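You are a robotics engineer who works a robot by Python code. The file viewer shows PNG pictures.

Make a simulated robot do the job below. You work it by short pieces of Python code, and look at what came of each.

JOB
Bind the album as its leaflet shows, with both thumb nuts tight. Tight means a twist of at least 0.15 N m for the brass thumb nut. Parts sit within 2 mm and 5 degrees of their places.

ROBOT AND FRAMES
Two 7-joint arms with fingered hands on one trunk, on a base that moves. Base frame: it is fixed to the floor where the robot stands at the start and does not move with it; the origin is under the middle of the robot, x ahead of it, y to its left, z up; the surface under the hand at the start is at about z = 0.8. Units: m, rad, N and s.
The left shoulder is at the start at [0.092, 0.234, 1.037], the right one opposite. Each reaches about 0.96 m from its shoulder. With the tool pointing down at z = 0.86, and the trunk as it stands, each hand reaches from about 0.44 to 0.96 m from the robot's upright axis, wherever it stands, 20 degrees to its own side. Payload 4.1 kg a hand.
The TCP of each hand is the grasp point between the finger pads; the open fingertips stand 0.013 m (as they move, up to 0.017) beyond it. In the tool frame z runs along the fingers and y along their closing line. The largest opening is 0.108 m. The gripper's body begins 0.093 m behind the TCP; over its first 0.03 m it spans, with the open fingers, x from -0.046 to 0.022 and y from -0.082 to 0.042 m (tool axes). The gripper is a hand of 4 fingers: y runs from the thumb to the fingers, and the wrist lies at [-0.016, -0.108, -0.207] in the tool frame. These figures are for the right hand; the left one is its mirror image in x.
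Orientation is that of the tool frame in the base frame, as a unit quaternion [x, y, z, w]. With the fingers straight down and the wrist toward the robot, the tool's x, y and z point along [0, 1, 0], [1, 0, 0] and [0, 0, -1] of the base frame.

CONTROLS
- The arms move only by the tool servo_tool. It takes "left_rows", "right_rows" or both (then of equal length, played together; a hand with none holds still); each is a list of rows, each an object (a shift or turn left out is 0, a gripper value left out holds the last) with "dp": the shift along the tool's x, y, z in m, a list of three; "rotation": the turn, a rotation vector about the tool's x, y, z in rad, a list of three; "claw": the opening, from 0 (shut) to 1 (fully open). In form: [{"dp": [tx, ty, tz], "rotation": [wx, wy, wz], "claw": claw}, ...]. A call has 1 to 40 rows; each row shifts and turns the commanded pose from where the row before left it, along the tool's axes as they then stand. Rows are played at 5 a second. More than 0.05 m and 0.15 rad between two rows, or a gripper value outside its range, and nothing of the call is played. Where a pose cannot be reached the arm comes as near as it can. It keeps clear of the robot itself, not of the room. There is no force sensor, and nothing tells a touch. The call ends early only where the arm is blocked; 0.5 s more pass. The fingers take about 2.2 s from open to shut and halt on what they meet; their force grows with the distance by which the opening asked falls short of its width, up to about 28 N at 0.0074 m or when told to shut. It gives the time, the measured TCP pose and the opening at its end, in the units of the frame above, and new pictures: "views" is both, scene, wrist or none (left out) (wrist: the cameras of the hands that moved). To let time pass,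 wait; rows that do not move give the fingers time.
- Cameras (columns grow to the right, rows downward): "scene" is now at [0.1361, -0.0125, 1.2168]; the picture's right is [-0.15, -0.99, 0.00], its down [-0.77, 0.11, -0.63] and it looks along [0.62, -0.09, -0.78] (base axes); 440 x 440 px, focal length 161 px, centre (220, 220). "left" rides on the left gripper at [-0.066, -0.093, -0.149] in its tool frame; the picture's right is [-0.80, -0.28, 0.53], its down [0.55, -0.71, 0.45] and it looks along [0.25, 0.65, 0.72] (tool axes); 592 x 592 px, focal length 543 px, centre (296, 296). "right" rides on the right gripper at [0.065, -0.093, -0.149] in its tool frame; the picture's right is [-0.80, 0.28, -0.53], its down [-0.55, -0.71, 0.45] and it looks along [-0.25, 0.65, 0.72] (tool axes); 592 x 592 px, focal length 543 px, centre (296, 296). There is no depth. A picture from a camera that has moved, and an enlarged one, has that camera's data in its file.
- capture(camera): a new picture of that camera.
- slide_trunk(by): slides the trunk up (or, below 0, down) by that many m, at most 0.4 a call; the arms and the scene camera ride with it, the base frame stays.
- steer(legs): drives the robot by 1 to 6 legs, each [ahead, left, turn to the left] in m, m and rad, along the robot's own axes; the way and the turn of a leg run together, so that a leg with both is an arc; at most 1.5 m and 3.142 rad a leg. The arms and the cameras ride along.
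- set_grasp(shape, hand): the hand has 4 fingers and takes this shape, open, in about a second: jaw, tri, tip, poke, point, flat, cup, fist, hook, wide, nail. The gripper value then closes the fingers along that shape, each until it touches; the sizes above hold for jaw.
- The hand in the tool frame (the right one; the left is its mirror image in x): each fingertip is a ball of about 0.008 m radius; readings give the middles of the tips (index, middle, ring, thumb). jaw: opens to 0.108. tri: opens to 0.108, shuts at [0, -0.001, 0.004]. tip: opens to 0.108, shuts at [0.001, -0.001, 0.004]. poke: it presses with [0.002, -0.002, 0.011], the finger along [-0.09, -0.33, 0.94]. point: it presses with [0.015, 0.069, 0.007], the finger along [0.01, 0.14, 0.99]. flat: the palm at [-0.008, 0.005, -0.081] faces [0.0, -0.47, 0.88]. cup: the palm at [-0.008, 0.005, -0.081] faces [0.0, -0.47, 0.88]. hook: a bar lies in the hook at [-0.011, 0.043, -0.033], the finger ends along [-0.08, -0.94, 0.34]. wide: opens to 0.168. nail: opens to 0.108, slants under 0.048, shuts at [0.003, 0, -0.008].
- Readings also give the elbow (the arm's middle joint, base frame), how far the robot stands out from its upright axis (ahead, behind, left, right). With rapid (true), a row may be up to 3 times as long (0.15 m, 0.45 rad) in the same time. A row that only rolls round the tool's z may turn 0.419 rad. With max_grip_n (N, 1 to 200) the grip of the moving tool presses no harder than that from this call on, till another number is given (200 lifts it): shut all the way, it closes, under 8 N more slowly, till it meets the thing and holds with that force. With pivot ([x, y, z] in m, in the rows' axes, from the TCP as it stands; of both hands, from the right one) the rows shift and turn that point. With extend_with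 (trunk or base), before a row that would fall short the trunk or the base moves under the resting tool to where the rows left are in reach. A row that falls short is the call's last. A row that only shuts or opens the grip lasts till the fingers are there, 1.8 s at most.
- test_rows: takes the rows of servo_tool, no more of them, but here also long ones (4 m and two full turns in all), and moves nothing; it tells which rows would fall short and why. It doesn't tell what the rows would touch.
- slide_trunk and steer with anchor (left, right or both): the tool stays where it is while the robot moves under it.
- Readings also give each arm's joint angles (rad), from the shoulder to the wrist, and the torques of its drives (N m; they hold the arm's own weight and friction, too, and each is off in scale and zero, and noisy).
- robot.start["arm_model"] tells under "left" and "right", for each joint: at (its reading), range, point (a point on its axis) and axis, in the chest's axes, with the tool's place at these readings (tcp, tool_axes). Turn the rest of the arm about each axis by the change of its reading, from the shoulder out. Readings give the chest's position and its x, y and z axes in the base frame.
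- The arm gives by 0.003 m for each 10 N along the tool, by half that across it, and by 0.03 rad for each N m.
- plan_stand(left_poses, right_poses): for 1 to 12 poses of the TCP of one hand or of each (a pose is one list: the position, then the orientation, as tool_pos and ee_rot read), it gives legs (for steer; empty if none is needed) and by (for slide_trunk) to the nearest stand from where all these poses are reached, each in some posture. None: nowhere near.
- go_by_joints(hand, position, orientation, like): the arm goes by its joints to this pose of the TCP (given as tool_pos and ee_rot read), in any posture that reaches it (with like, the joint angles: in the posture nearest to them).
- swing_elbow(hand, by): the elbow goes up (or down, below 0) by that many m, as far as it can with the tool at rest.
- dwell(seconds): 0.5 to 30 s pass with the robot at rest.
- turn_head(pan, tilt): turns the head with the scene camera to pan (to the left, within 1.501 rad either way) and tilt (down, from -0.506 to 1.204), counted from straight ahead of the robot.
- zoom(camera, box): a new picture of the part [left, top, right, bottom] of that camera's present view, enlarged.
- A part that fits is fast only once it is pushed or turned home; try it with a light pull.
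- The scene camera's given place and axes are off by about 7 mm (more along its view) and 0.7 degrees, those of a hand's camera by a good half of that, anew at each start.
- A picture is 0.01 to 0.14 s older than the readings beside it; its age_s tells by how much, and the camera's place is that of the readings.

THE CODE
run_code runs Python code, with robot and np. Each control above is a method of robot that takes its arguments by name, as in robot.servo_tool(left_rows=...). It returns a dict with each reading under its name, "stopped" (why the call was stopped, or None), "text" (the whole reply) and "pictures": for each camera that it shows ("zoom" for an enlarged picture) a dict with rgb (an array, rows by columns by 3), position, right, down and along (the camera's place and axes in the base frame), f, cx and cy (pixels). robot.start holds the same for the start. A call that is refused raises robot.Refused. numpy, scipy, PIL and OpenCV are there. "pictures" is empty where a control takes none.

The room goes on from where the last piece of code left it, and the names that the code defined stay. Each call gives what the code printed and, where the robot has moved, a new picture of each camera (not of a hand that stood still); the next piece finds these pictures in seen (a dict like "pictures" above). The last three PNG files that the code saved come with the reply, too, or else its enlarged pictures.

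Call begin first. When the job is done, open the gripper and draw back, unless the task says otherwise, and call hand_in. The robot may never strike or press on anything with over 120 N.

Request:
begin()

```text
The code runs in /workdir/runs/start0.
time: 0.0
left_tool_pos: [0.637, 0.223, 1.1196]
left_ee_rot: [0.707, 0.707, -0.001, -0.001]
left_opening: 0.1076
left_shape: jaw
left_fingertips: [[-0.0092, 0.0609, 0.0036], [0.0101, 0.0619, 0.0044], [0.0282, 0.0623, -0.0001], [0.0073, -0.0607, 0.0021]]
left_joint angles: [1.45, 0.995, -0.557, 1.908, 1.269, -1.941, 1.033]
left_joint torques: [15.55, 5.09, 6.85, -1.34, -1.36, 0.54, -0.25]
left_elbow: [0.3961, 0.4595, 1.0967]
right_tool_pos: [0.6314, -0.2715, 1.0945]
right_ee_rot: [0.707, 0.707, -0.001, -0.001]
right_opening: 0.1077
right_shape: jaw
right_fingertips: [[0.0087, 0.0608, 0.0046], [-0.01, 0.0626, 0.0046], [-0.0275, 0.0625, -0.0003], [-0.0072, -0.061, 0.002]]
right_joint angles: [1.497, 1.21, -0.693, 1.562, -1.794, 1.695, -2.513]
right_joint torques: [16.17, 5.15, 7.72, -2.15, 0.52, -0.72, 0.18]
right_elbow: [0.3442, -0.5081, 1.1281]
trunk travel left (down, up): [-0.525, 0.415]
robot x, y, heading: [-0.0044, 0.0015, 0.002]
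stands out: [0.718, 0.289, 0.54, 0.589]
chest position: [0.0045, 0.0011, 1.0186]
chest axes: [[1.0, 0.0, -0.0044], [0.0, 1.0, 0.0003], [0.0044, -0.0003, 1.0]]
head pan, tilt: [-0.148, 0.883]
at 0 s; pictures: scene, right, left
```

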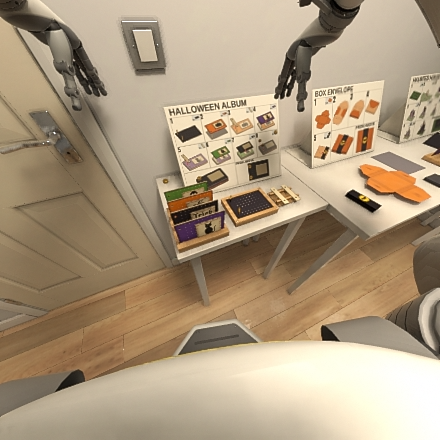

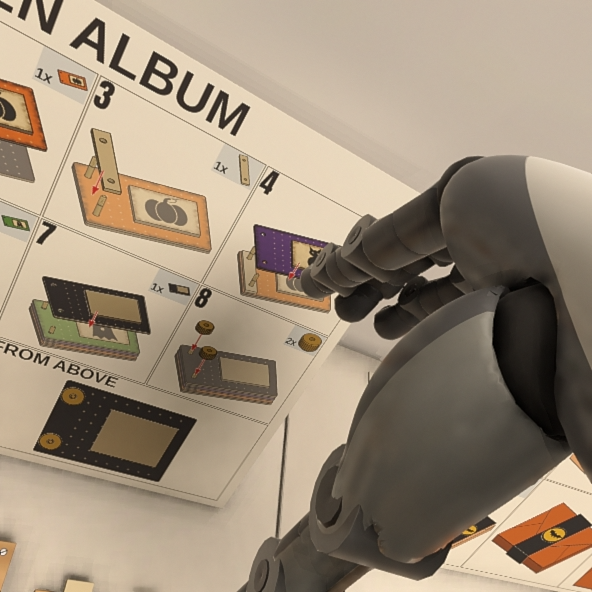

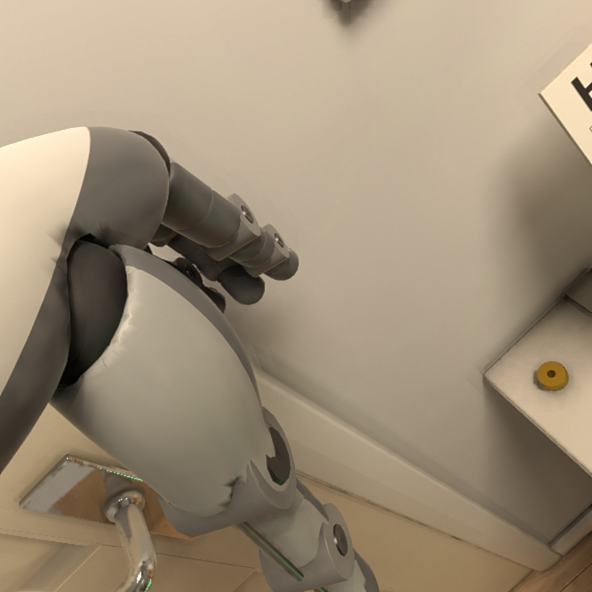

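```python
from PIL import Image
import cv2, time
print(robot.start.keys())
print(robot.start['arm_model'])
def sv(p,name): Image.fromarray(p['rgb']).save(name)
r=robot.zoom(camera='scene', box=[160,90,290,220]); sv(r['pictures']['zoom'],'a.png'); print(r['text']); print({k:v for k,v in r['pictures']['zoom'].items() if k!='rgb'}, r['pictures']['zoom']['rgb'].shape)
r=robot.zoom(camera='scene', box=[150,160,240,250]); sv(r['pictures']['zoom'],'b.png')
r=robot.zoom(camera='scene', box=[215,160,305,250]); sv(r['pictures']['zoom'],'c.png')
```

```text
dict_keys(['stopped', 'text', 'time', 'left_tool_pos', 'left_ee_rot', 'left_opening', 'left_shape', 'left_fingertips', 'left_joint angles', 'left_joint torques', 'left_elbow', 'right_tool_pos', 'right_ee_rot', 'right_opening', 'right_shape', 'right_fingertips', 'right_joint angles', 'right_joint torques', 'right_elbow', 'trunk travel left (down, up)', 'robot x, y, heading', 'stands out', 'chest position', 'chest axes', 'head pan, tilt', 'pictures', 'arm_model'])
{'left': {'at': [1.44985, 0.99484, -0.55659, 1.90852, 1.26955, -1.94133, 1.03393], 'range': [[-1.15192, 2.96706], [-0.40143, 2.56563], [-2.56563, 2.56563], [0.03491, 2.51327], [-2.86234, 2.86234], [-2.00713, 2.00713], [-3.00197, 3.00197]], 'point': [[0.0655, 0.166, 0.0005], [0.087, 0.2339, 0.0189], [0.1746, 0.3073, 0.0308], [0.3926, 0.4589, 0.0791], [0.4365, 0.3868, 0.1499], [0.5165, 0.2403, 0.3136], [0.55, 0.2403, 0.2699]], 'axis': [[0.0013, -0.9554, -0.2952], [0.1165, -0.2931, 0.949], [-0.7621, -0.639, -0.1038], [0.4792, -0.449, -0.7542], [-0.1583, 0.801, -0.5774], [-0.6822, -0.5115, -0.5225], [-0.6081, 0.0002, 0.7939]], 'slides': [False, False, False, False, False, False, False], 'tcp': [0.6264, 0.2241, 0.1075], 'tool_axes': [[0.0001, 1.0, -0.0001], [1.0, -0.0001, 0.0079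], [0.0079, -0.0001, -1.0]]}, 'right': {'at': [1.49749, 1.20969, -0.69255, 1.56172, -1.7935, 1.69471, -2.51327], 'range': [[-1.15192, 2.96706], [-0.40143, 2.56563], [-2.56563, 2.56563], [0.03491, 2.51327], [-2.86234, 2.86234], [-2.00713, 2.00713], [-3.00197, 3.00197]], 'point': [[0.0655, -0.1653, 0.0006], [0.0871, -0.233, 0.02], [0.1574, -0.3211, 0.0422], [0.3388, -0.5081, 0.1124], [0.4173, -0.4708, 0.1803], [0.513, -0.2871, 0.2886], [0.5464, -0.2871, 0.2449]], 'axis': [[-0.0013, -0.9552, 0.2958], [-0.069, -0.295, -0.953], [0.6115, -0.7673, 0.1933], [-0.5626, -0.2498, 0.7881], [0.562, 0.5836, 0.5862], [-0.4672, 0.8087, -0.3574], [0.6079, 0.0003, -0.794]], 'slides': [False, False, False, False, False, False, False], 'tcp': [0.6228, -0.2709, 0.0825], 'tool_axes': [[-0.0006, 1.0, -0.0001], [1.0, 0.0006, 0.0076], [0.0076, -0.0001, -1.0]]}}
3.38 times; it has an f, cx and cy of its own
{'position': array([ 0.1361, -0.0125,  1.2168]), 'right': array([-1.476e-01, -9.890e-01,  3.000e-04]), 'down': array([-0.7671,  0.1143, -0.6313]), 'along': array([ 0.6243, -0.0934, -0.7756]), 'f': 543.6, 'cx': 203.1, 'cy': 440.0, 'age_s': 0.052} (440, 440, 3)
at 0 s; pictures: a.png, b.png, c.png
```

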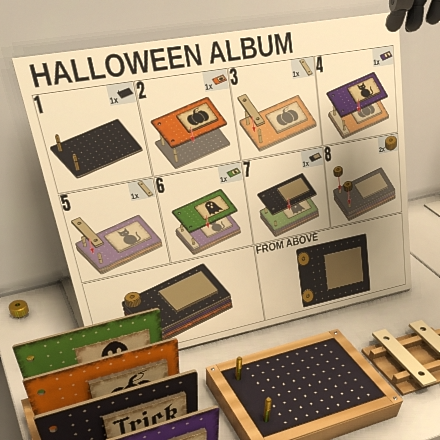

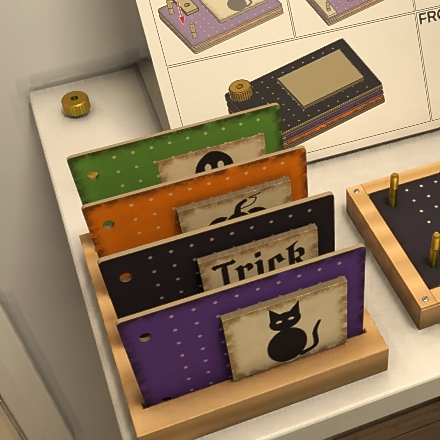

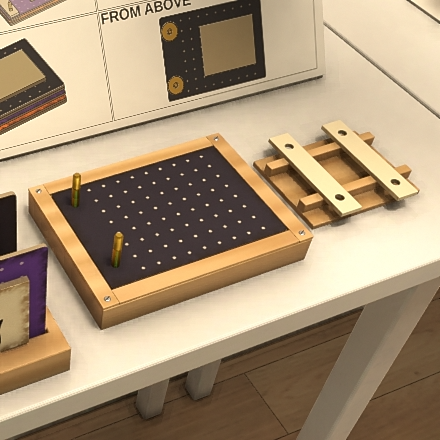

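```python
r=robot.zoom(camera='scene', box=[165,105,235,175]); sv(r['pictures']['zoom'],'a.png')
r=robot.zoom(camera='scene', box=[220,95,290,165]); sv(r['pictures']['zoom'],'b.png')
r=robot.zoom(camera='scene', box=[260,90,440,270]); sv(r['pictures']['zoom'],'c.png')
```

```text
at 0 s; pictures: a.png, b.png, c.png
```

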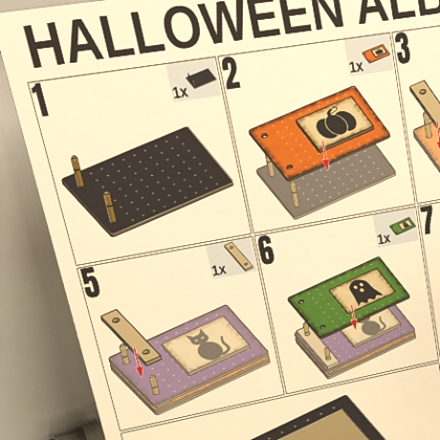

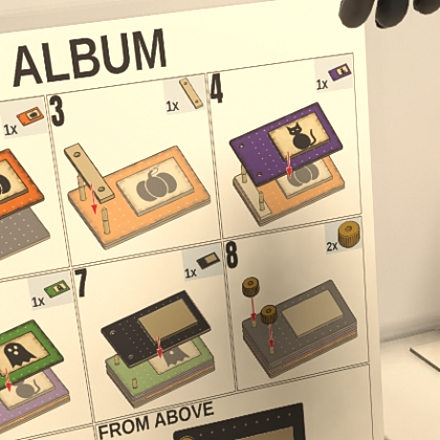

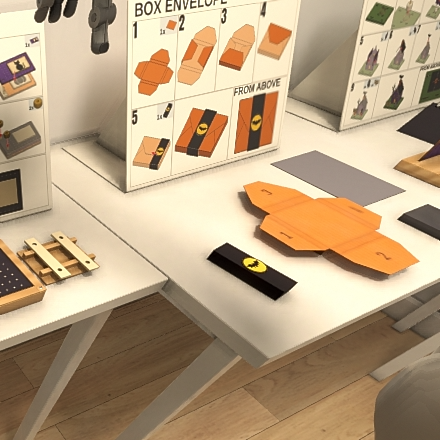

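```python
from scipy.spatial.transform import Rotation as Rot
np.set_printoptions(precision=4, suppress=True, linewidth=160)
def ray(p,u,v):
    d=np.array(p['along'])+np.array(p['right'])*(u-p['cx'])/p['f']+np.array(p['down'])*(v-p['cy'])/p['f']
    return np.array(p['position']),d/np.linalg.norm(d)
def onz(p,u,v,z):
    o,d=ray(p,u,v); return o+d*(z-o[2])/d[2]
def proj(p,X):
    d=np.asarray(X,float)-np.array(p['position'])
    z=d@np.array(p['along'])
    return np.stack([p['cx']+p['f']*(d@np.array(p['right']))/z, p['cy']+p['f']*(d@np.array(p['down']))/z],-1)
def tri(obs):
    A=np.zeros((3,3));b=np.zeros(3)
    for p,u,v in obs:
        o,d=ray(p,u,v); M=np.eye(3)-np.outer(d,d); A+=M; b+=M@o
    X=np.linalg.solve(A,b)
    return X,[np.round(proj(p,X)-[u,v],1) for p,u,v in obs]
P0=robot.start['pictures']
print(tri([(P0['scene'],165.5,181),(P0['left'],551,374)]))
for z in [0.8,0.75,0.7]:
  print(z)
  for n,(u,v) in dict(tableFL=(178,263),tableFR=(328,206),tableBL=(156,179),jigFL=(236,227),jigFR=(279,212),rackFL=(178,252),rackFR=(229,236),leafR=(281,176)).items():
    print(n,onz(P0['scene'],u,v,z))
print(robot.start['text'])
```

```text
(array([0.7368, 0.1359, 0.783 ]), [array([ 0.3, -0.1]), array([-0.9,  1.2])])
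0.8
tableFL [0.338  0.0739 0.8   ]
tableFR [ 0.4786 -0.4571  0.8   ]
tableBL [0.7322 0.1717 0.8   ]
jigFL [ 0.4351 -0.1095  0.8   ]
jigFR [ 0.4769 -0.2715  0.8   ]
rackFL [0.3719 0.0744 0.8   ]
rackFR [ 0.4043 -0.0808  0.8   ]
leafR [ 0.6746 -0.3586  0.8   ]
0.75
tableFL [0.3622 0.0843 0.75  ]
tableFR [ 0.5197 -0.5105  0.75  ]
tableBL [0.8037 0.1938 0.75  ]
jigFL [ 0.471  -0.1212  0.75  ]
jigFR [ 0.5177 -0.3026  0.75  ]
rackFL [0.4002 0.0849 0.75  ]
rackFR [ 0.4365 -0.089   0.75  ]
leafR [ 0.7392 -0.4001  0.75  ]
0.7
tableFL [0.3864 0.0946 0.7   ]
tableFR [ 0.5607 -0.5638  0.7   ]
tableBL [0.8752 0.2158 0.7   ]
jigFL [ 0.5069 -0.1328  0.7   ]
jigFR [ 0.5586 -0.3337  0.7   ]
rackFL [0.4285 0.0953 0.7   ]
rackFR [ 0.4687 -0.0972  0.7   ]
leafR [ 0.8038 -0.4417  0.7   ]
time: 0.0
left_tool_pos: [0.637, 0.223, 1.1196]
left_ee_rot: [0.707, 0.707, -0.001, -0.001]
left_opening: 0.1076
left_shape: jaw
left_fingertips: [[-0.0092, 0.0609, 0.0036], [0.0101, 0.0619, 0.0044], [0.0282, 0.0623, -0.0001], [0.0073, -0.0607, 0.0021]]
left_joint angles: [1.45, 0.995, -0.557, 1.908, 1.269, -1.941, 1.033]
left_joint torques: [15.55, 5.09, 6.85, -1.34, -1.36, 0.54, -0.25]
left_elbow: [0.3961, 0.4595, 1.0967]
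right_tool_pos: [0.6314, -0.2715, 1.0945]
right_ee_rot: [0.707, 0.707, -0.001, -0.001]
right_opening: 0.1077
right_shape: jaw
right_fingertips: [[0.0087, 0.0608, 0.0046], [-0.01, 0.0626, 0.0046], [-0.0275, 0.0625, -0.0003], [-0.0072, -0.061, 0.002]]
right_joint angles: [1.497, 1.21, -0.693, 1.562, -1.794, 1.695, -2.513]
right_joint torques: [16.17, 5.15, 7.72, -2.15, 0.52, -0.72, 0.18]
right_elbow: [0.3442, -0.5081, 1.1281]
trunk travel left (down, up): [-0.525, 0.415]
robot x, y, heading: [-0.0044, 0.0015, 0.002]
stands out: [0.718, 0.289, 0.54, 0.589]
chest position: [0.0045, 0.0011, 1.0186]
chest axes: [[1.0, 0.0, -0.0044], [0.0, 1.0, 0.0003], [0.0044, -0.0003, 1.0]]
head pan, tilt: [-0.148, 0.883]
at 0 s; pictures: none, as the robot has not moved
```

```python
S={'r':robot.start}
def upd(r):
    if 'left_tool_pos' in r: S['r']=r
    if r.get('stopped'): print('STOPPED:',r['stopped'])
    return r
def pose(h,r=None):
    r=r or S['r']
    return np.array(r[h+'_tool_pos'],float),Rot.from_quat(r[h+'_ee_rot']).as_matrix()
def mkrows(p0,R0,p1,R1,step=0.03,astep=0.12,claw=None,n=None,pivot=None):
    rv=Rot.from_matrix(R0.T@R1).as_rotvec()
    if n is None: n=int(max(1,np.ceil(np.linalg.norm(p1-p0)/step),np.ceil(np.linalg.norm(rv)/astep)))
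    rows=[];pp,Rp=p0,R0
    for i in range(1,n+1):
        Ri=R0@Rot.from_rotvec(rv*i/n).as_matrix()
        if pivot is None: pi=p0+(p1-p0)*i/n
        else:
            a=p0+R0@pivot;b=p1+R1@pivot; pi=a+(b-a)*i/n-Ri@pivot
        row={'dp':[float(x) for x in Rp.T@(pi-pp)],'rotation':[float(x) for x in rv/n]}
        if claw is not None: row['claw']=float(claw)
        rows.append(row);pp,Rp=pi,Ri
    return rows
def play(h,rows,**kw):
    r=None
    for i in range(0,len(rows),40):
        r=upd(robot.servo_tool(**{h+'_rows':rows[i:i+40]},**kw))
        if r.get('stopped'): break
    return r
def err(h,p1,R1):
    p,R=pose(h); return (p-p1)*1000, np.degrees(Rot.from_matrix(R@R1.T).as_rotvec())
def move(h,p1,R1=None,step=0.03,astep=0.12,claw=None,verbose=True,pivot=None,**kw):
    p0,R0=pose(h); p1=np.array(p1,float)
    if R1 is None: R1=R0
    r=play(h,mkrows(p0,R0,p1,R1,step,astep,claw,pivot=pivot),**kw)
    if verbose:
        e=err(h,p1,R1); print(h,'at',pose(h)[0],'err mm',np.round(e[0],1),'deg',np.round(e[1],2),'open',S['r'][h+'_opening'],'t',S['r']['time'])
    return r
def Rx(a): return Rot.from_euler('x',a,degrees=True).as_matrix()
def Ry(a): return Rot.from_euler('y',a,degrees=True).as_matrix()
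def Rz(a): return Rot.from_euler('z',a,degrees=True).as_matrix()
RD=np.array([[0,1,0],[1,0,0],[0,0,-1.]])
r=upd(robot.steer(legs=[[-0.12,-0.13,0.0],[0,0,0.25]]))
print(r['text'])
```

```text
time: 2.7
left_tool_pos: [0.4446, 0.2426, 1.1197]
left_ee_rot: [0.614, 0.789, 0.0, -0.001]
left_opening: 0.1076
left_shape: jaw
left_fingertips: [[-0.0092, 0.0609, 0.0036], [0.0101, 0.0619, 0.0044], [0.0282, 0.0623, -0.0001], [0.0073, -0.0607, 0.0021]]
left_joint angles: [1.45, 0.995, -0.557, 1.908, 1.271, -1.943, 1.033]
left_joint torques: [15.93, 5.54, 7.09, -2.12, -1.27, 0.64, -0.23]
left_elbow: [0.1549, 0.4122, 1.0972]
right_tool_pos: [0.5636, -0.2385, 1.0943]
right_ee_rot: [0.614, 0.79, -0.001, -0.001]
right_opening: 0.1077
right_shape: jaw
right_fingertips: [[0.0087, 0.0608, 0.0046], [-0.01, 0.0626, 0.0046], [-0.0275, 0.0625, -0.0003], [-0.0072, -0.061, 0.002]]
right_joint angles: [1.497, 1.21, -0.693, 1.56, -1.792, 1.695, -2.515]
right_joint torques: [15.22, 3.95, 7.71, -1.66, 0.6, -0.75, 0.13]
right_elbow: [0.3416, -0.5399, 1.127]
trunk travel left (down, up): [-0.525, 0.415]
robot x, y, heading: [-0.116, -0.1305, 0.246]
stands out: [0.718, 0.289, 0.54, 0.589]
chest position: [-0.1118, -0.1289, 1.0176]
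chest axes: [[0.9693, 0.2459, -0.0043], [-0.2459, 0.9693, 0.0], [0.0042, 0.001, 1.0]]
head pan, tilt: [-0.148, 0.883]
at 3 s; pictures: scene, right, left
```

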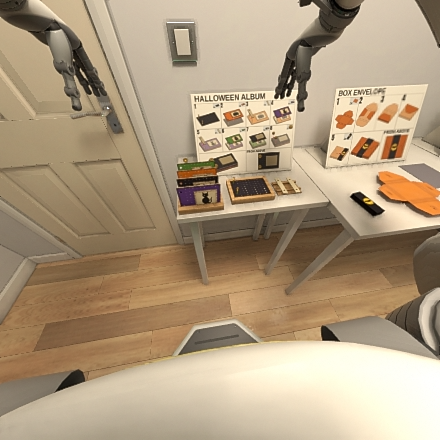

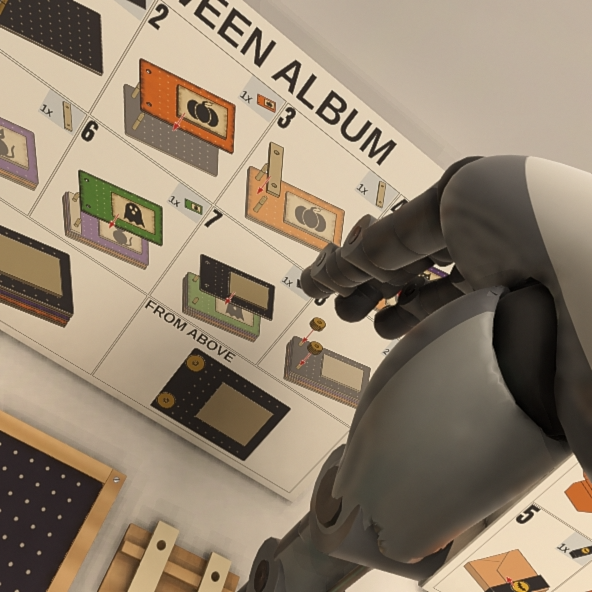

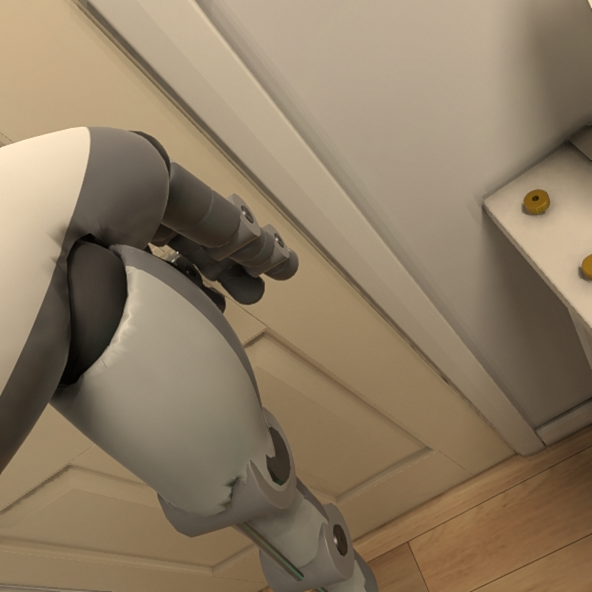

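```python
CAM={'right':dict(p=np.array([0.065,-0.093,-0.149]),A=np.array([[-0.80,0.28,-0.53],[-0.55,-0.71,0.45],[-0.25,0.65,0.72]]).T),
     'left':dict(p=np.array([-0.066,-0.093,-0.149]),A=np.array([[-0.80,-0.28,0.53],[0.55,-0.71,0.45],[0.25,0.65,0.72]]).T)}
for h in CAM:
    p,R=pose(h); c=seen[h]
    print(h,R.T@(c['position']-p), R.T@np.array([c['right'],c['down'],c['along']]).T, c['f'])
def lookpose(h,X,R,d,u,v):
    a=np.array([(u-296)/543,(v-296)/543,1]);a/=np.linalg.norm(a)
    return np.array(X)-R@(CAM[h]['A']@a*d+CAM[h]['p'])
TH=14.1
RT=Rz(TH)
Rr=RT@Ry(20)@RD
pr=lookpose('right',[0.53,-0.2,0.79],Rr,0.36,170,330); print(pr)
Rl=RT@Ry(15)@RD
pl=lookpose('left',[0.52,0.03,0.82],Rl,0.36,430,330); print(pl)
print(robot.test_rows(right_rows=mkrows(*pose('right'),pr,Rr))['text'])
print(robot.test_rows(left_rows=mkrows(*pose('left'),pl,Rl))['text'])
```

```text
right [ 0.0651 -0.0942 -0.1483] [[-0.798  -0.5487 -0.2489]
 [ 0.2829 -0.706   0.6493]
 [-0.532   0.4477  0.7186]] 542.6
left [-0.0655 -0.093  -0.1495] [[-0.7988  0.5478  0.2482]
 [-0.2824 -0.7062  0.6492]
 [ 0.531   0.4485  0.7189]] 542.6
[ 0.5014 -0.2385  0.9694]
[0.4627 0.0524 0.9966]
every row is in reach
right fingertips at the last pose, as now bent (base frame): [[0.552, -0.217, 0.946], [0.558, -0.235, 0.946], [0.564, -0.252, 0.95], [0.446, -0.26, 0.99]]
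every row is in reach
left fingertips at the last pose, as now bent (base frame): [[0.52, 0.057, 0.978], [0.516, 0.076, 0.978], [0.513, 0.094, 0.982], [0.402, 0.044, 1.012]]
at 3 s; pictures: scene
```

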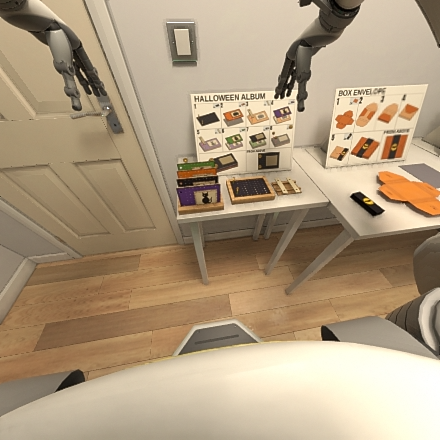

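```python
DB=[]
def snap(cam,box=None,name=None,tag=''):
    r=robot.capture(camera=cam) if box is None else robot.zoom(camera=cam,box=[float(b) for b in box])
    p=dict(r['pictures'][cam if box is None else 'zoom']); p['cam']=cam; p['tag']=tag
    if cam!='scene': p['tp'],p['tR']=pose(cam)
    p['id']=len(DB); DB.append(p)
    if name: sv(p,name)
    return p
move('right',pr,Rr); move('left',pl,Rl)
a=snap('right');b=snap('left');c=snap('scene')
print(robot.capture(camera='right').keys())
```

```text
right at [ 0.5023 -0.2384  0.97  ] err mm [0.9 0.1 0.6] deg [ 0.26 -0.18 -0.11] open 0.1077 t 4.8
left at [0.4628 0.0516 0.9996] err mm [ 0.1 -0.8  3. ] deg [-0.21 -0.05 -0.15] open 0.1076 t 7.5
dict_keys(['stopped', 'text', 'taken', 'pictures'])
at 8 s; pictures: scene, right, left
```

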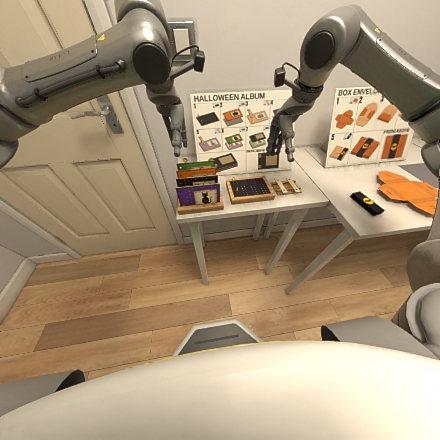

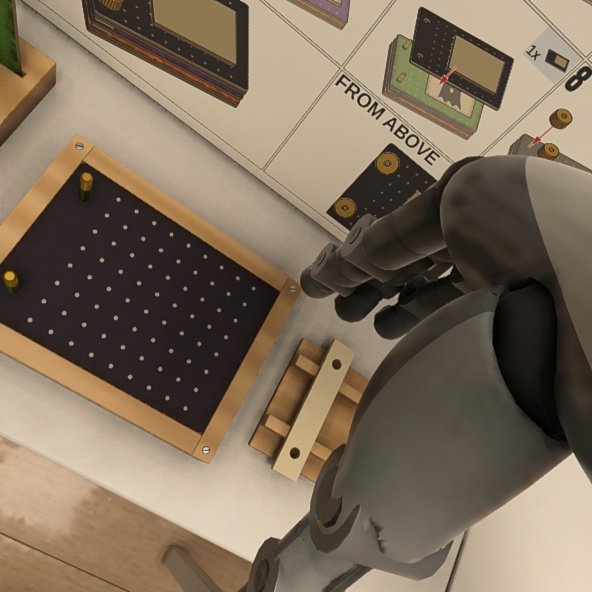

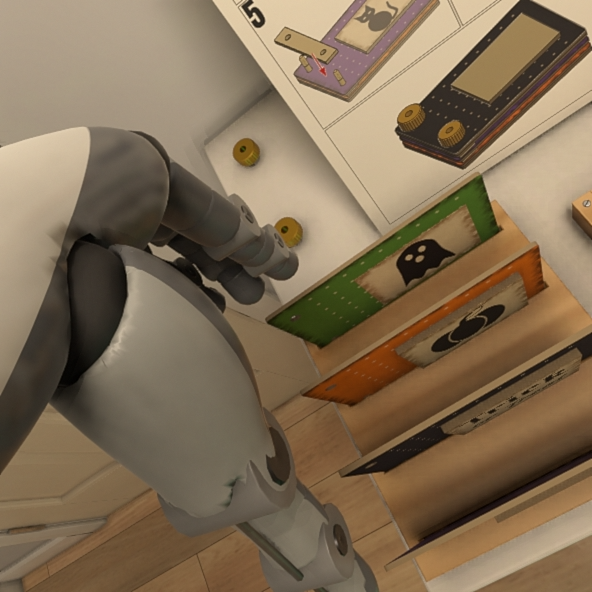

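```python
snap('right',[0,130,180,310],'a.png')
snap('left',[200,110,350,260],'b.png')
snap('left',[380,0,592,212],'c.png')
```

```text
at 8 s; pictures: a.png, b.png, c.png
```

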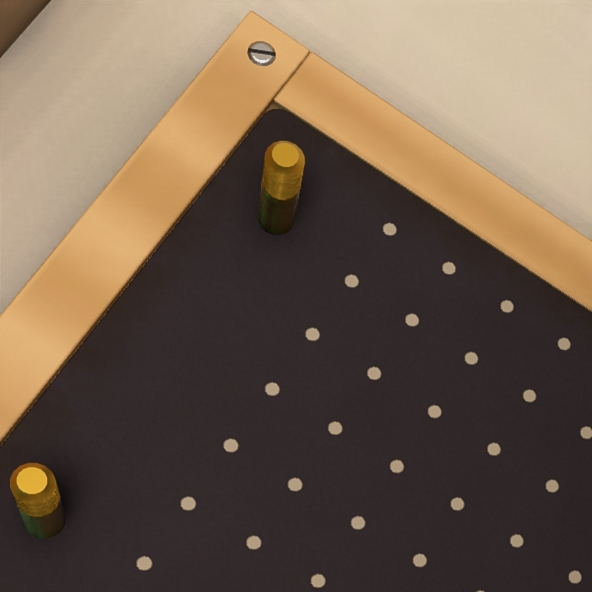

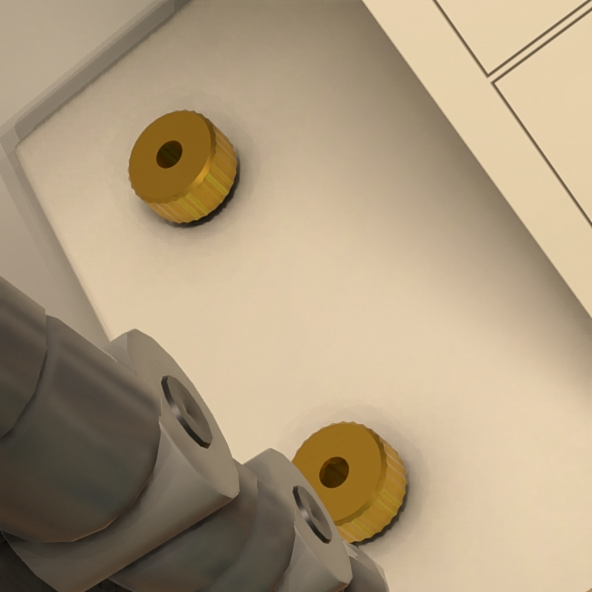

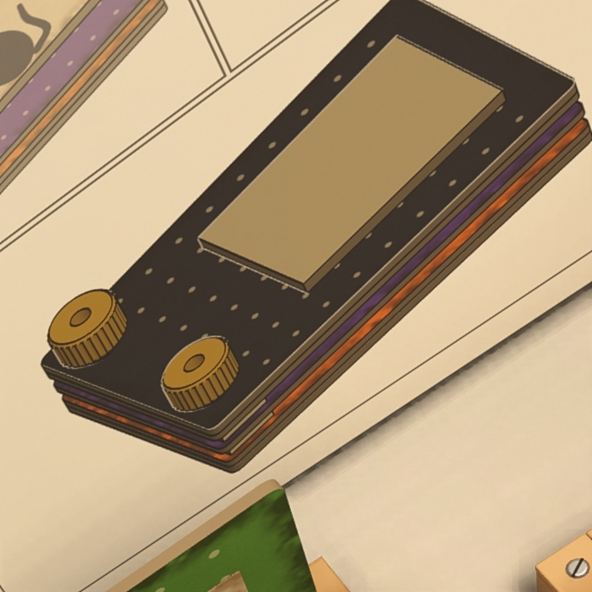

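```python
JC=np.array([0.52,-0.19,0.79])
views=[(0,20,0,0.36,190,200),(-30,10,0,0.36,180,220),(25,5,0,0.36,180,200),(0,-10,-20,0.36,170,190),(0,30,-20,0.37,170,250),(-50,20,0,0.36,170,250)]
for yaw,t,ro,d,u,v in views:
    R=RT@Rz(yaw)@Rx(-ro)@Ry(t)@RD
    p=lookpose('right',JC,R,d,u,v)
    print(p, p+R@np.array([-0.016,-0.108,-0.207]), robot.test_rows(right_rows=mkrows(*pose('right'),p,R))['text'][:300])
```

```text
[ 0.4286 -0.2812  0.9474] [ 0.4028 -0.3042  1.1788] every row is in reach
right fingertips at the last pose, as now bent (base frame): [[0.479, -0.26, 0.924], [0.485, -0.278, 0.924], [0.49, -0.295, 0.927], [0.373, -0.303, 0.968]]
[ 0.3827 -0.2177  0.9335] [ 0.3106 -0.2138  1.1561] every row is in reach
right fingertips at the last pose, as now bent (base frame): [[0.44, -0.226, 0.92], [0.436, -0.245, 0.92], [0.432, -0.262, 0.924], [0.321, -0.209, 0.943]]
[ 0.4525 -0.3367  0.9156] [ 0.3931 -0.4056  1.1312] every row is in reach
right fingertips at the last pose, as now bent (base frame): [[0.492, -0.292, 0.907], [0.505, -0.307, 0.907], [0.516, -0.32, 0.911], [0.408, -0.381, 0.921]]
[ 0.3771 -0.3322  0.8401] [ 0.2582 -0.4429  1.0085] every row is in reach
right fingertips at the last pose, as now bent (base frame): [[0.433, -0.313, 0.851], [0.438, -0.33, 0.845], [0.442, -0.348, 0.842], [0.318, -0.35, 0.828]]
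[ 0.5007 -0.3189  0.9492] [ 0.5335 -0.4084  1.1629] every row is in reach
right fingertips at the last pose, as now bent (base frame): [[0.543, -0.288, 0.921], [0.549, -0.305, 0.915], [0.555, -0.322, 0.912], [0.451, -0.349, 0.975]]
[ 0.4213 -0.1912  0.9596] [ 0.3871 -0.1861  1.1911] every row is in reach
right fingertips at the last pose, as now bent (base frame): [[0.47, -0.217, 0.936], [0.46, -0.233, 0.936], [0.45, -0.249, 0.94], [0.368, -0.163, 0.98]]
at 8 s; pictures: scene
```

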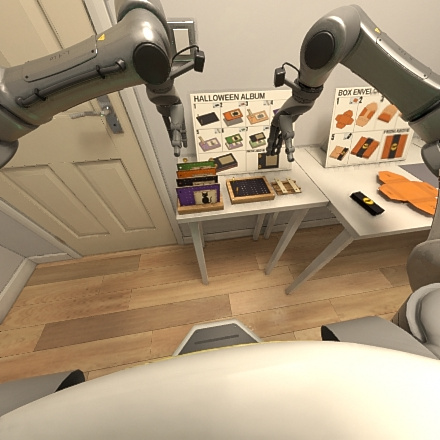

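```python
def sheet(ps,name,cols=3,size=None):
    ims=[p['rgb'] if isinstance(p,dict) else p for p in ps]
    s=size or max(i.shape[0] for i in ims)
    ims=[cv2.resize(i,(s,s),interpolation=cv2.INTER_CUBIC) if i.shape[:2]!=(s,s) else i for i in ims]
    cols=min(cols,len(ims))
    while len(ims)%cols: ims.append(np.zeros_like(ims[0]))
    Image.fromarray(np.vstack([np.hstack(ims[i:i+cols]) for i in range(0,len(ims),cols)])).save(name)
calR=[]
for yaw,t,ro,d,u,v in views:
    R=RT@Rz(yaw)@Rx(-ro)@Ry(t)@RD
    p=lookpose('right',JC,R,d,u,v)
    move('right',p,R); upd(robot.dwell(seconds=0.5)); print(err('right',p,R))
    calR.append(snap('right'))
sheet(calR,'a.png')
```

```text
right at [ 0.4278 -0.2833  0.9477] err mm [-0.8 -2.1  0.3] deg [-0.2  -0.08  0.13] open 0.1077 t 8.6
(array([-1.1479, -1.5119,  0.3345]), array([-0.183 ,  0.1636, -0.0502]))
right at [ 0.3825 -0.2177  0.9354] err mm [-0.2 -0.   1.9] deg [-0.05 -0.24 -0.18] open 0.1077 t 10.5
(array([-0.158 , -0.0053,  2.1386]), array([-0.0305, -0.0811, -0.1755]))
right at [ 0.4532 -0.3373  0.914 ] err mm [ 0.7 -0.6 -1.6] deg [-0.09 -0.04  0.29] open 0.1077 t 13.2
(array([ 1.582 ,  0.308 , -0.0596]), array([-0.349 , -0.0477,  0.1935]))
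right at [ 0.3766 -0.3324  0.8398] err mm [-0.5 -0.2 -0.3] deg [ 0.43 -0.    0.02] open 0.1077 t 15.4
(array([-0.5262, -0.151 , -0.1599]), array([ 0.1778,  0.0722, -0.0678]))
right at [ 0.501  -0.3176  0.9481] err mm [ 0.3  1.3 -1.1] deg [0.24 0.02 0.27] open 0.1078 t 17.7
(array([ 0.5869,  1.3905, -1.3627]), array([0.2025, 0.011 , 0.1785]))
right at [ 0.4189 -0.189   0.9596] err mm [-2.4  2.2 -0. ] deg [-0.29 -0.13 -0.11] open 0.1078 t 20.5
(array([-2.1338,  1.7527, -0.0291]), array([-0.243 ,  0.0256, -0.1003]))
at 21 s; pictures: scene, right, a.png
```

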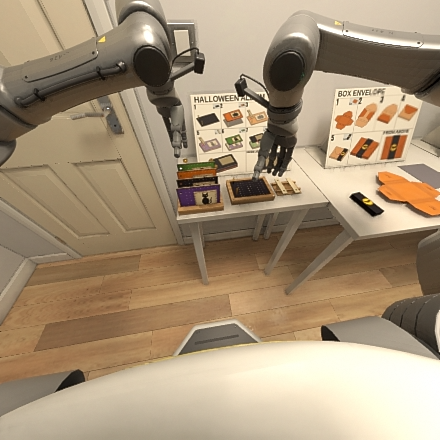

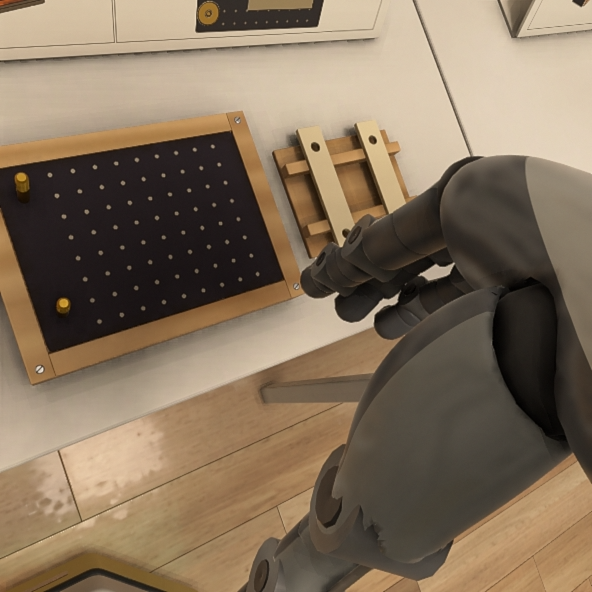

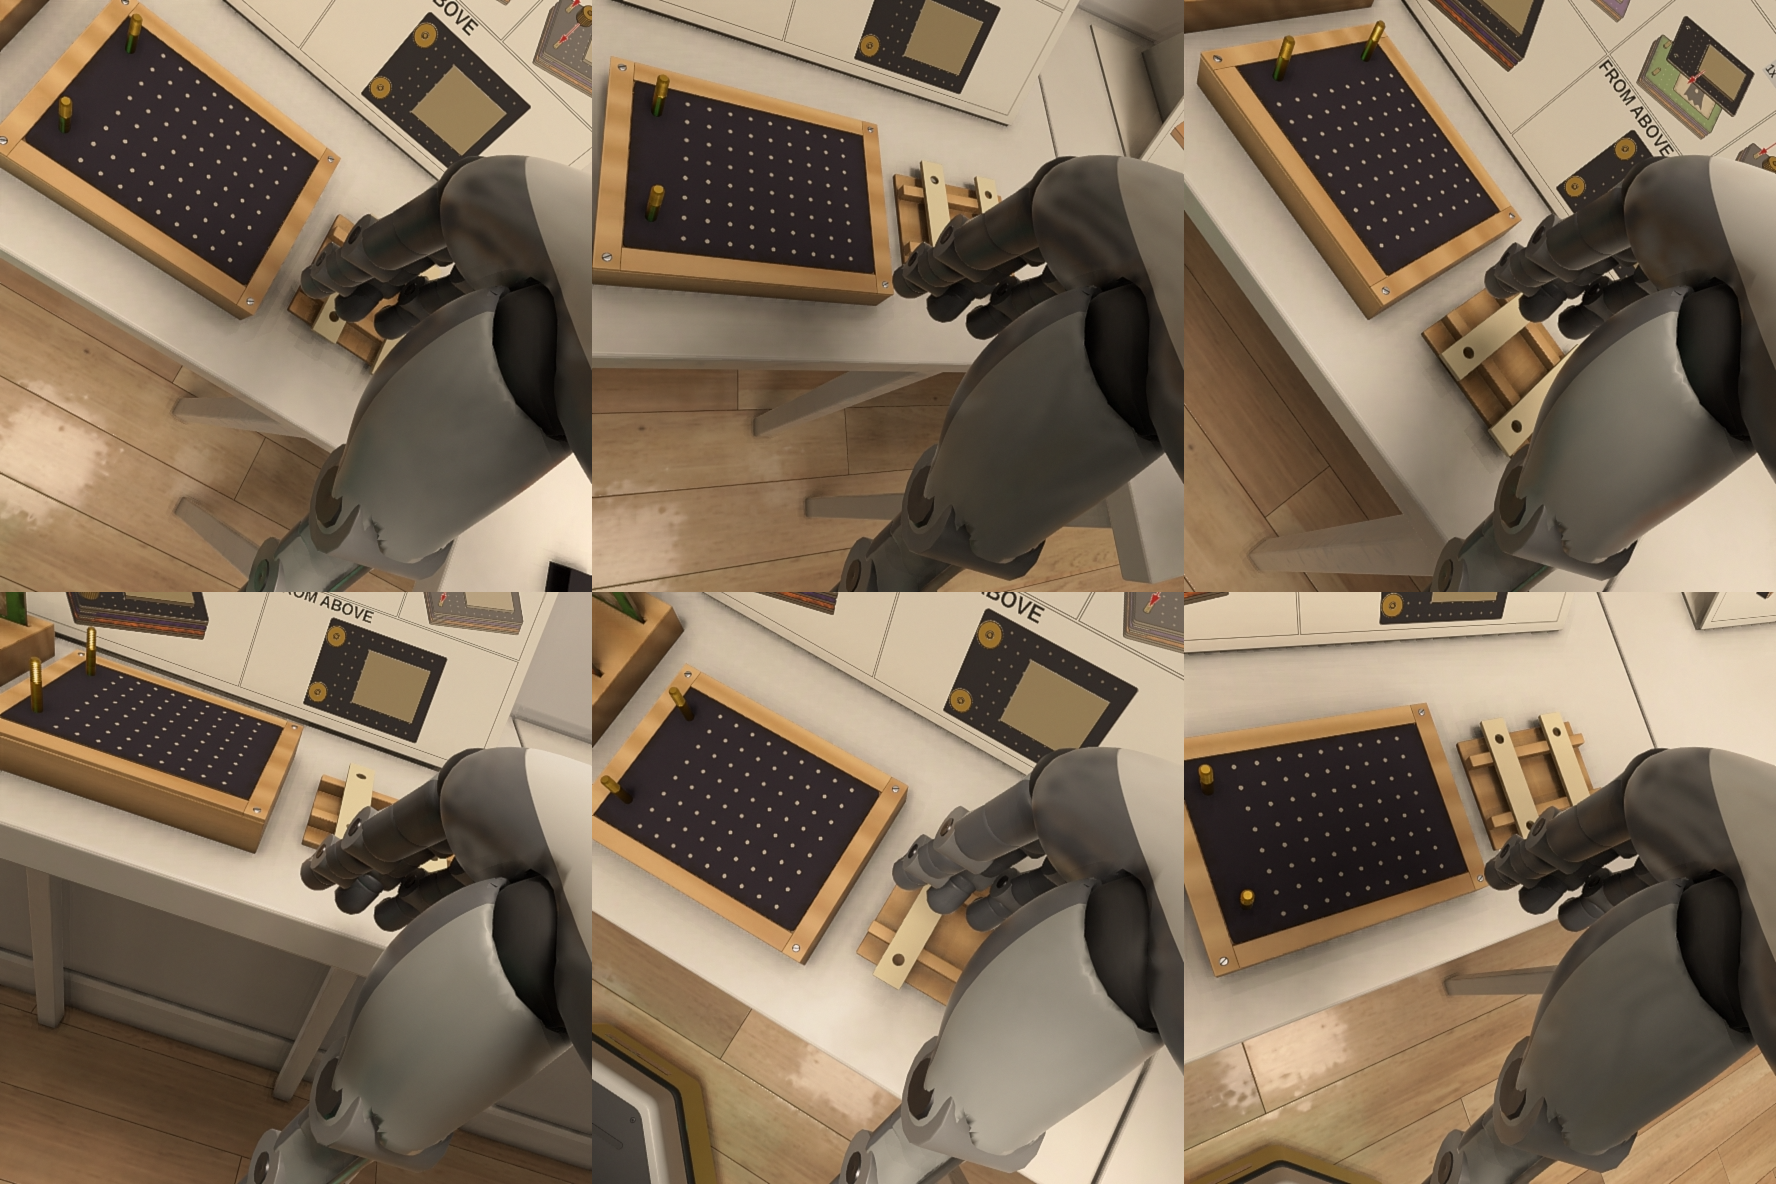

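```python
for p in calR:
    print(p['tR'].T@(p['position']-p['tp']), np.degrees(Rot.from_matrix(CAM['right']['A'].T@p['tR'].T@np.array([p['right'],p['down'],p['along']]).T).as_rotvec()), p['age_s'])
def centroid(img,u,v,rad=5,dark=False):
    g=img.astype(float).mean(2)
    if dark: g=-g
    for it in range(3):
        u0,v0=int(round(u)),int(round(v))
        if u0-rad<0 or v0-rad<0 or u0+rad>=g.shape[1] or v0+rad>=g.shape[0]: return None
        w=g[v0-rad:v0+rad+1,u0-rad:u0+rad+1]
        bg=np.median(w); w=w-bg; m=w.max()
        if m<25: return None
        w=np.clip(w-0.3*m,0,None)
        yy,xx=np.mgrid[-rad:rad+1,-rad:rad+1]
        u=u0+(w*xx).sum()/w.sum(); v=v0+(w*yy).sum()/w.sum()
    return np.array([u+0.5,v+0.5])
GI=np.array([(i,j) for j in range(8) for i in range(9)],float)  # i: to the right, j: toward the robot
def grid(p,corn,rad=4):
    H=cv2.getPerspectiveTransform(np.float32([[0,0],[8,0],[8,7],[0,7]]),np.float32(corn))
    for it in range(2):
        pr_=cv2.perspectiveTransform(GI[None],H)[0]
        c=[centroid(p['rgb'],u-0.5*it,v-0.5*it,rad) for u,v in pr_]
        ok=np.array([x is not None for x in c]); uv=np.array([x for x in c if x is not None])
        H,m=cv2.findHomography(GI[ok],uv,cv2.RANSAC,1.0)
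    m=m.ravel()>0
    res=cv2.perspectiveTransform(GI[ok][None],H)[0]-uv
    p['gi']=GI[ok][m];p['guv']=uv[m]
    return m.sum(),res[m].std(0)
corn=[[(163,56),(290,168),(230,260),(80,160)],[(687-592,104),(841-592,137),(849-592,259),(683-592,238)],[(1377-1184,78),(1480-1184,194),(1381-1184,245),(1279-1184,103)],
[(121,677-592),(255,720-592),(220,781-592),(53,726-592)],[(720-592,716-592),(852-592,790-592),(776-592,906-592),(640-592,826-592)],[(50,175),(213,147),(258,274),(100,322)]]
for p,c in zip(calR,corn): print(grid(p,c,3 if p is calR[3] else 4))
print(grid(DB[0],[(118,199),(245,304),(186,408),(30,320)]))
print(tri([(p,*c[0]) for p,c in zip(calR,corn)]))
print(tri([(p,*c[1]) for p,c in zip(calR,corn)]))
print(tri([(p,*c[2]) for p,c in zip(calR,corn)]))
print(tri([(p,*c[3]) for p,c in zip(calR,corn)]))
```

```text
[ 0.0662 -0.0944 -0.1488] [ 0.0385  0.0834 -0.2058] 0.039
[ 0.0656 -0.0931 -0.1477] [ 0.0659  0.0115 -0.2157] 0.034
[ 0.0665 -0.0941 -0.1473] [ 0.2072 -0.0567 -0.0477] 0.028
[ 0.0647 -0.0943 -0.1472] [ 0.177  -0.059  -0.0783] 0.023
[ 0.0651 -0.095  -0.1467] [ 0.0404 -0.049  -0.2176] 0.045
[ 0.0642 -0.0933 -0.1478] [ 0.191   0.01   -0.1872] 0.046
(np.int64(72), array([0.0315, 0.0309]))
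(np.int64(72), array([0.0439, 0.0382]))
(np.int64(72), array([0.0418, 0.037 ]))
(np.int64(72), array([0.0472, 0.0561]))
(np.int64(72), array([0.0245, 0.0372]))
(np.int64(72), array([0.048 , 0.0381]))
(np.int64(72), array([0.0488, 0.0423]))
(array([ 0.551 , -0.1203,  0.8213]), [array([-3. ,  2.2]), array([-1.5,  3.2]), array([ 9.6, -1.6]), array([-3.7,  0.4]), array([0.2, 0.6]), array([1.3, 0.3])])
(array([ 0.5746, -0.2146,  0.8241]), [array([  2. , -11.5]), array([1.7, 5.3]), array([-4.6,  1.1]), array([2.4, 1.6]), array([-1.3,  0.2]), array([ 2.9, -0.3])])
(array([ 0.4945, -0.2352,  0.8232]), [array([-2. ,  0.3]), array([1. , 0.4]), array([-2.9, -0.1]), array([ 1.8, -0.1]), array([ 0.2, -1.4]), array([ 0.7, -2. ])])
(array([ 0.4701, -0.1422,  0.8231]), [array([-0.9,  0.8]), array([-0.1,  1.3]), array([-3.2,  0.9]), array([-0.4, -1.5]), array([ 0.5, -1.9]), array([ 1.6, -3.2])])
at 21 s; pictures: none, as the robot has not moved
```

```python
from scipy.optimize import least_squares
def camR(p): 
    A=np.array([p['right'],p['down'],p['along']]).T
    U,_,V=np.linalg.svd(A); return U@V
def gpts(gi,sx,sy): return np.stack([-gi[:,1]*sy,-gi[:,0]*sx,0*gi[:,0]],1)
def pnp(p,s=0.012,sy=None):
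    K=np.array([[p['f'],0,p['cx']],[0,p['f'],p['cy']],[0,0,1]])
    X=gpts(p['gi'],s,sy or s)
    ok,rv,tv=cv2.solvePnP(X,p['guv'],K,None,flags=cv2.SOLVEPNP_IPPE)
    rv,tv=cv2.solvePnPRefineLM(X,p['guv'],K,None,rv,tv)
    e=cv2.projectPoints(X,rv,tv,K,None)[0][:,0]-p['guv']
    R=cv2.Rodrigues(rv)[0]
    return R.T,(-R.T@tv).ravel(),e.std()
allR=calR+[DB[0]]
for p in allR:
    Rc,tc,e=pnp(p); Rg=camR(p)@Rc.T
    print(e, p['position']-Rg@tc, Rot.from_matrix(Rg).as_euler('xyz',degrees=True))
```

```text
0.031337315726260105 [ 0.5515 -0.1216  0.825 ] [-0.0454  0.1179 14.7735]
0.0417447589512665 [ 0.5513 -0.121   0.8243] [-0.0397  0.1096 14.7134]
0.03957400142716224 [ 0.5523 -0.1223  0.8244] [-0.0009  0.1534 14.7611]
0.05211448118165181 [ 0.5522 -0.1224  0.822 ] [ 0.0273  0.1014 14.7089]
0.03164401535262568 [ 0.5504 -0.1225  0.8246] [-0.0212  0.0953 14.8402]
0.04398345886965457 [ 0.5497 -0.1196  0.8249] [-0.0111  0.0587 14.7306]
0.046228363482315404 [ 0.5512 -0.1232  0.8254] [ 0.0996  0.1678 14.87  ]
at 21 s; pictures: none, as the robot has not moved
```

```python
move('right',[0.48,-0.45,1.05],RT@RD)
JC=np.array([0.522,-0.178,0.823])
viewsL=[(0,20,0,0.36,400,220),(30,10,0,0.37,410,220),(-25,15,0,0.38,410,200),(0,30,20,0.40,420,250),(50,20,0,0.36,420,250),(-50,25,0,0.38,420,220)]
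PL=[]
for yaw,t,ro,d,u,v in viewsL:
    R=RT@Rz(yaw)@Rx(-ro)@Ry(t)@RD
    p=lookpose('left',JC,R,d,u,v); PL.append((p,R))
    print(p, p+R@np.array([0.016,-0.108,-0.207]), robot.test_rows(left_rows=mkrows(*pose('left'),p,R))['text'][:300])
```

```text
right at [ 0.4807 -0.4525  1.0524] err mm [ 0.7 -2.5  2.4] deg [0.19 0.43 0.12] open 0.1078 t 24.0
[ 0.409  -0.1455  0.9842] [ 0.3753 -0.1374  1.2157] every row is in reach
left fingertips at the last pose, as now bent (base frame): [[0.465, -0.14, 0.959], [0.461, -0.121, 0.959], [0.458, -0.103, 0.963], [0.35, -0.152, 1.003]]
[ 0.3837 -0.2227  0.9746] [ 0.322  -0.2602  1.1972] every row is in reach
left fingertips at the last pose, as now bent (base frame): [[0.432, -0.187, 0.96], [0.419, -0.173, 0.96], [0.407, -0.159, 0.964], [0.335, -0.259, 0.983]]
[ 0.4068 -0.0829  0.9891] [ 0.36   -0.0576  1.217 ] every row is in reach
left fingertips at the last pose, as now bent (base frame): [[0.461, -0.102, 0.969], [0.465, -0.083, 0.969], [0.47, -0.066, 0.973], [0.349, -0.064, 1.003]]
[ 0.4366 -0.0656  1.0102] [0.4232 0.0288 1.2239] every row is in reach
left fingertips at the last pose, as now bent (base frame): [[0.49, -0.072, 0.981], [0.486, -0.054, 0.974], [0.484, -0.036, 0.971], [0.379, -0.062, 1.034]]
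[ 0.4342 -0.2242  0.9924] [ 0.4064 -0.2448  1.2238] every row is in reach
left fingertips at the last pose, as now bent (base frame): [[0.466, -0.177, 0.968], [0.449, -0.168, 0.967], [0.434, -0.159, 0.971], [0.402, -0.272, 1.012]]
[ 0.4931 -0.0712  1.0138] [ 0.4941 -0.0522  1.2471] every row is in reach
left fingertips at the last pose, as now bent (base frame): [[0.53, -0.109, 0.984], [0.542, -0.094, 0.984], [0.554, -0.08, 0.987], [0.451, -0.031, 1.037]]
at 24 s; pictures: scene, right
```

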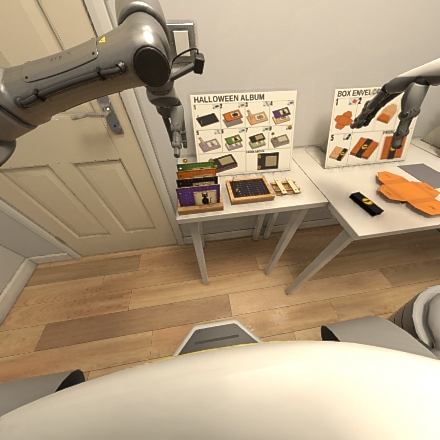

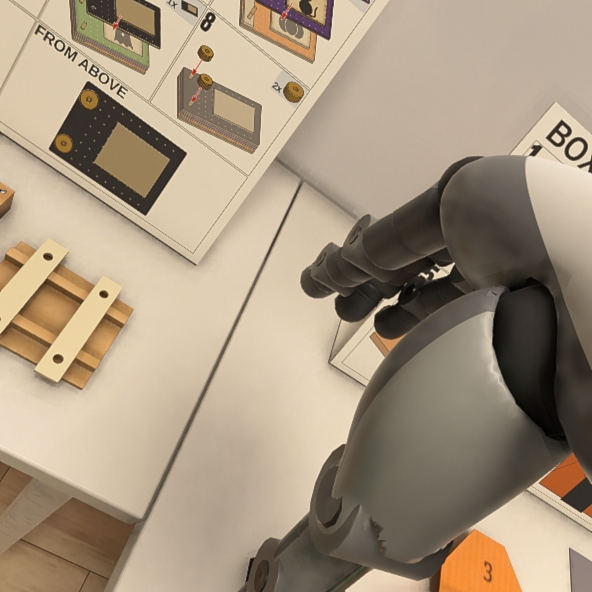

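```python
calL=[]
for p,R in PL:
    move('left',p,R); upd(robot.dwell(seconds=0.5))
    calL.append(snap('left'))
sheet(calL,'a.png')
G0=np.array([0.5513,-0.1216,0.8245]);RG=Rz(14.76)
CORN=gpts(np.array([[0,0],[8,0],[8,7],[0,7.]]),0.012,0.012)@RG.T+G0
for p in calL:
    try: print(grid(p,proj(p,CORN)))
    except Exception as e: print(e)
    print(proj(p,CORN).round(0).tolist())
```

```text
left at [ 0.4058 -0.1457  0.984 ] err mm [-3.2 -0.2 -0.2] deg [-0.16  0.17  0.11] open 0.1076 t 25.9
left at [ 0.3864 -0.2218  0.9752] err mm [2.7 0.9 0.6] deg [ 0.16 -0.04  0.33] open 0.1076 t 28.0
left at [ 0.4071 -0.0824  0.9893] err mm [0.3 0.5 0.2] deg [ 0.06 -0.22 -0.33] open 0.1076 t 30.7
left at [ 0.4373 -0.0659  1.0079] err mm [ 0.7 -0.3 -2.3] deg [-0.12 -0.02  0.28] open 0.1076 t 32.7
left at [ 0.4326 -0.2242  0.9941] err mm [-1.6  0.   1.7] deg [ 0.17  0.08 -0.05] open 0.1076 t 35.5
left at [ 0.495  -0.0725  1.0148] err mm [ 1.9 -1.3  1. ] deg [ 0.05 -0.31  0.03] open 0.1076 t 39.5
OpenCV(4.12.0) /io/opencv/modules/calib3d/src/fundam.cpp:390: error: (-28:Unknown error code -28) The input arrays should have at least 4 corresponding point sets to calculate Homography in function 'findHomography'

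[[307.0, 210.0], [424.0, 123.0], [500.0, 221.0], [367.0, 309.0]]
(np.int64(63), array([0.0506, 0.0348]))
[[347.0, 179.0], [486.0, 150.0], [492.0, 271.0], [342.0, 288.0]]
(np.int64(72), array([0.036 , 0.0299]))
[[326.0, 232.0], [399.0, 118.0], [507.0, 159.0], [424.0, 287.0]]
(np.int64(12), array([0.0262, 0.0299]))
[[334.0, 233.0], [444.0, 168.0], [512.0, 261.0], [398.0, 331.0]]
(np.int64(63), array([0.0238, 0.0396]))
[[371.0, 174.0], [516.0, 200.0], [475.0, 331.0], [334.0, 290.0]]
(np.int64(72), array([0.0469, 0.0641]))
[[351.0, 284.0], [369.0, 151.0], [493.0, 151.0], [476.0, 296.0]]
at 40 s; pictures: scene, left, a.png
```

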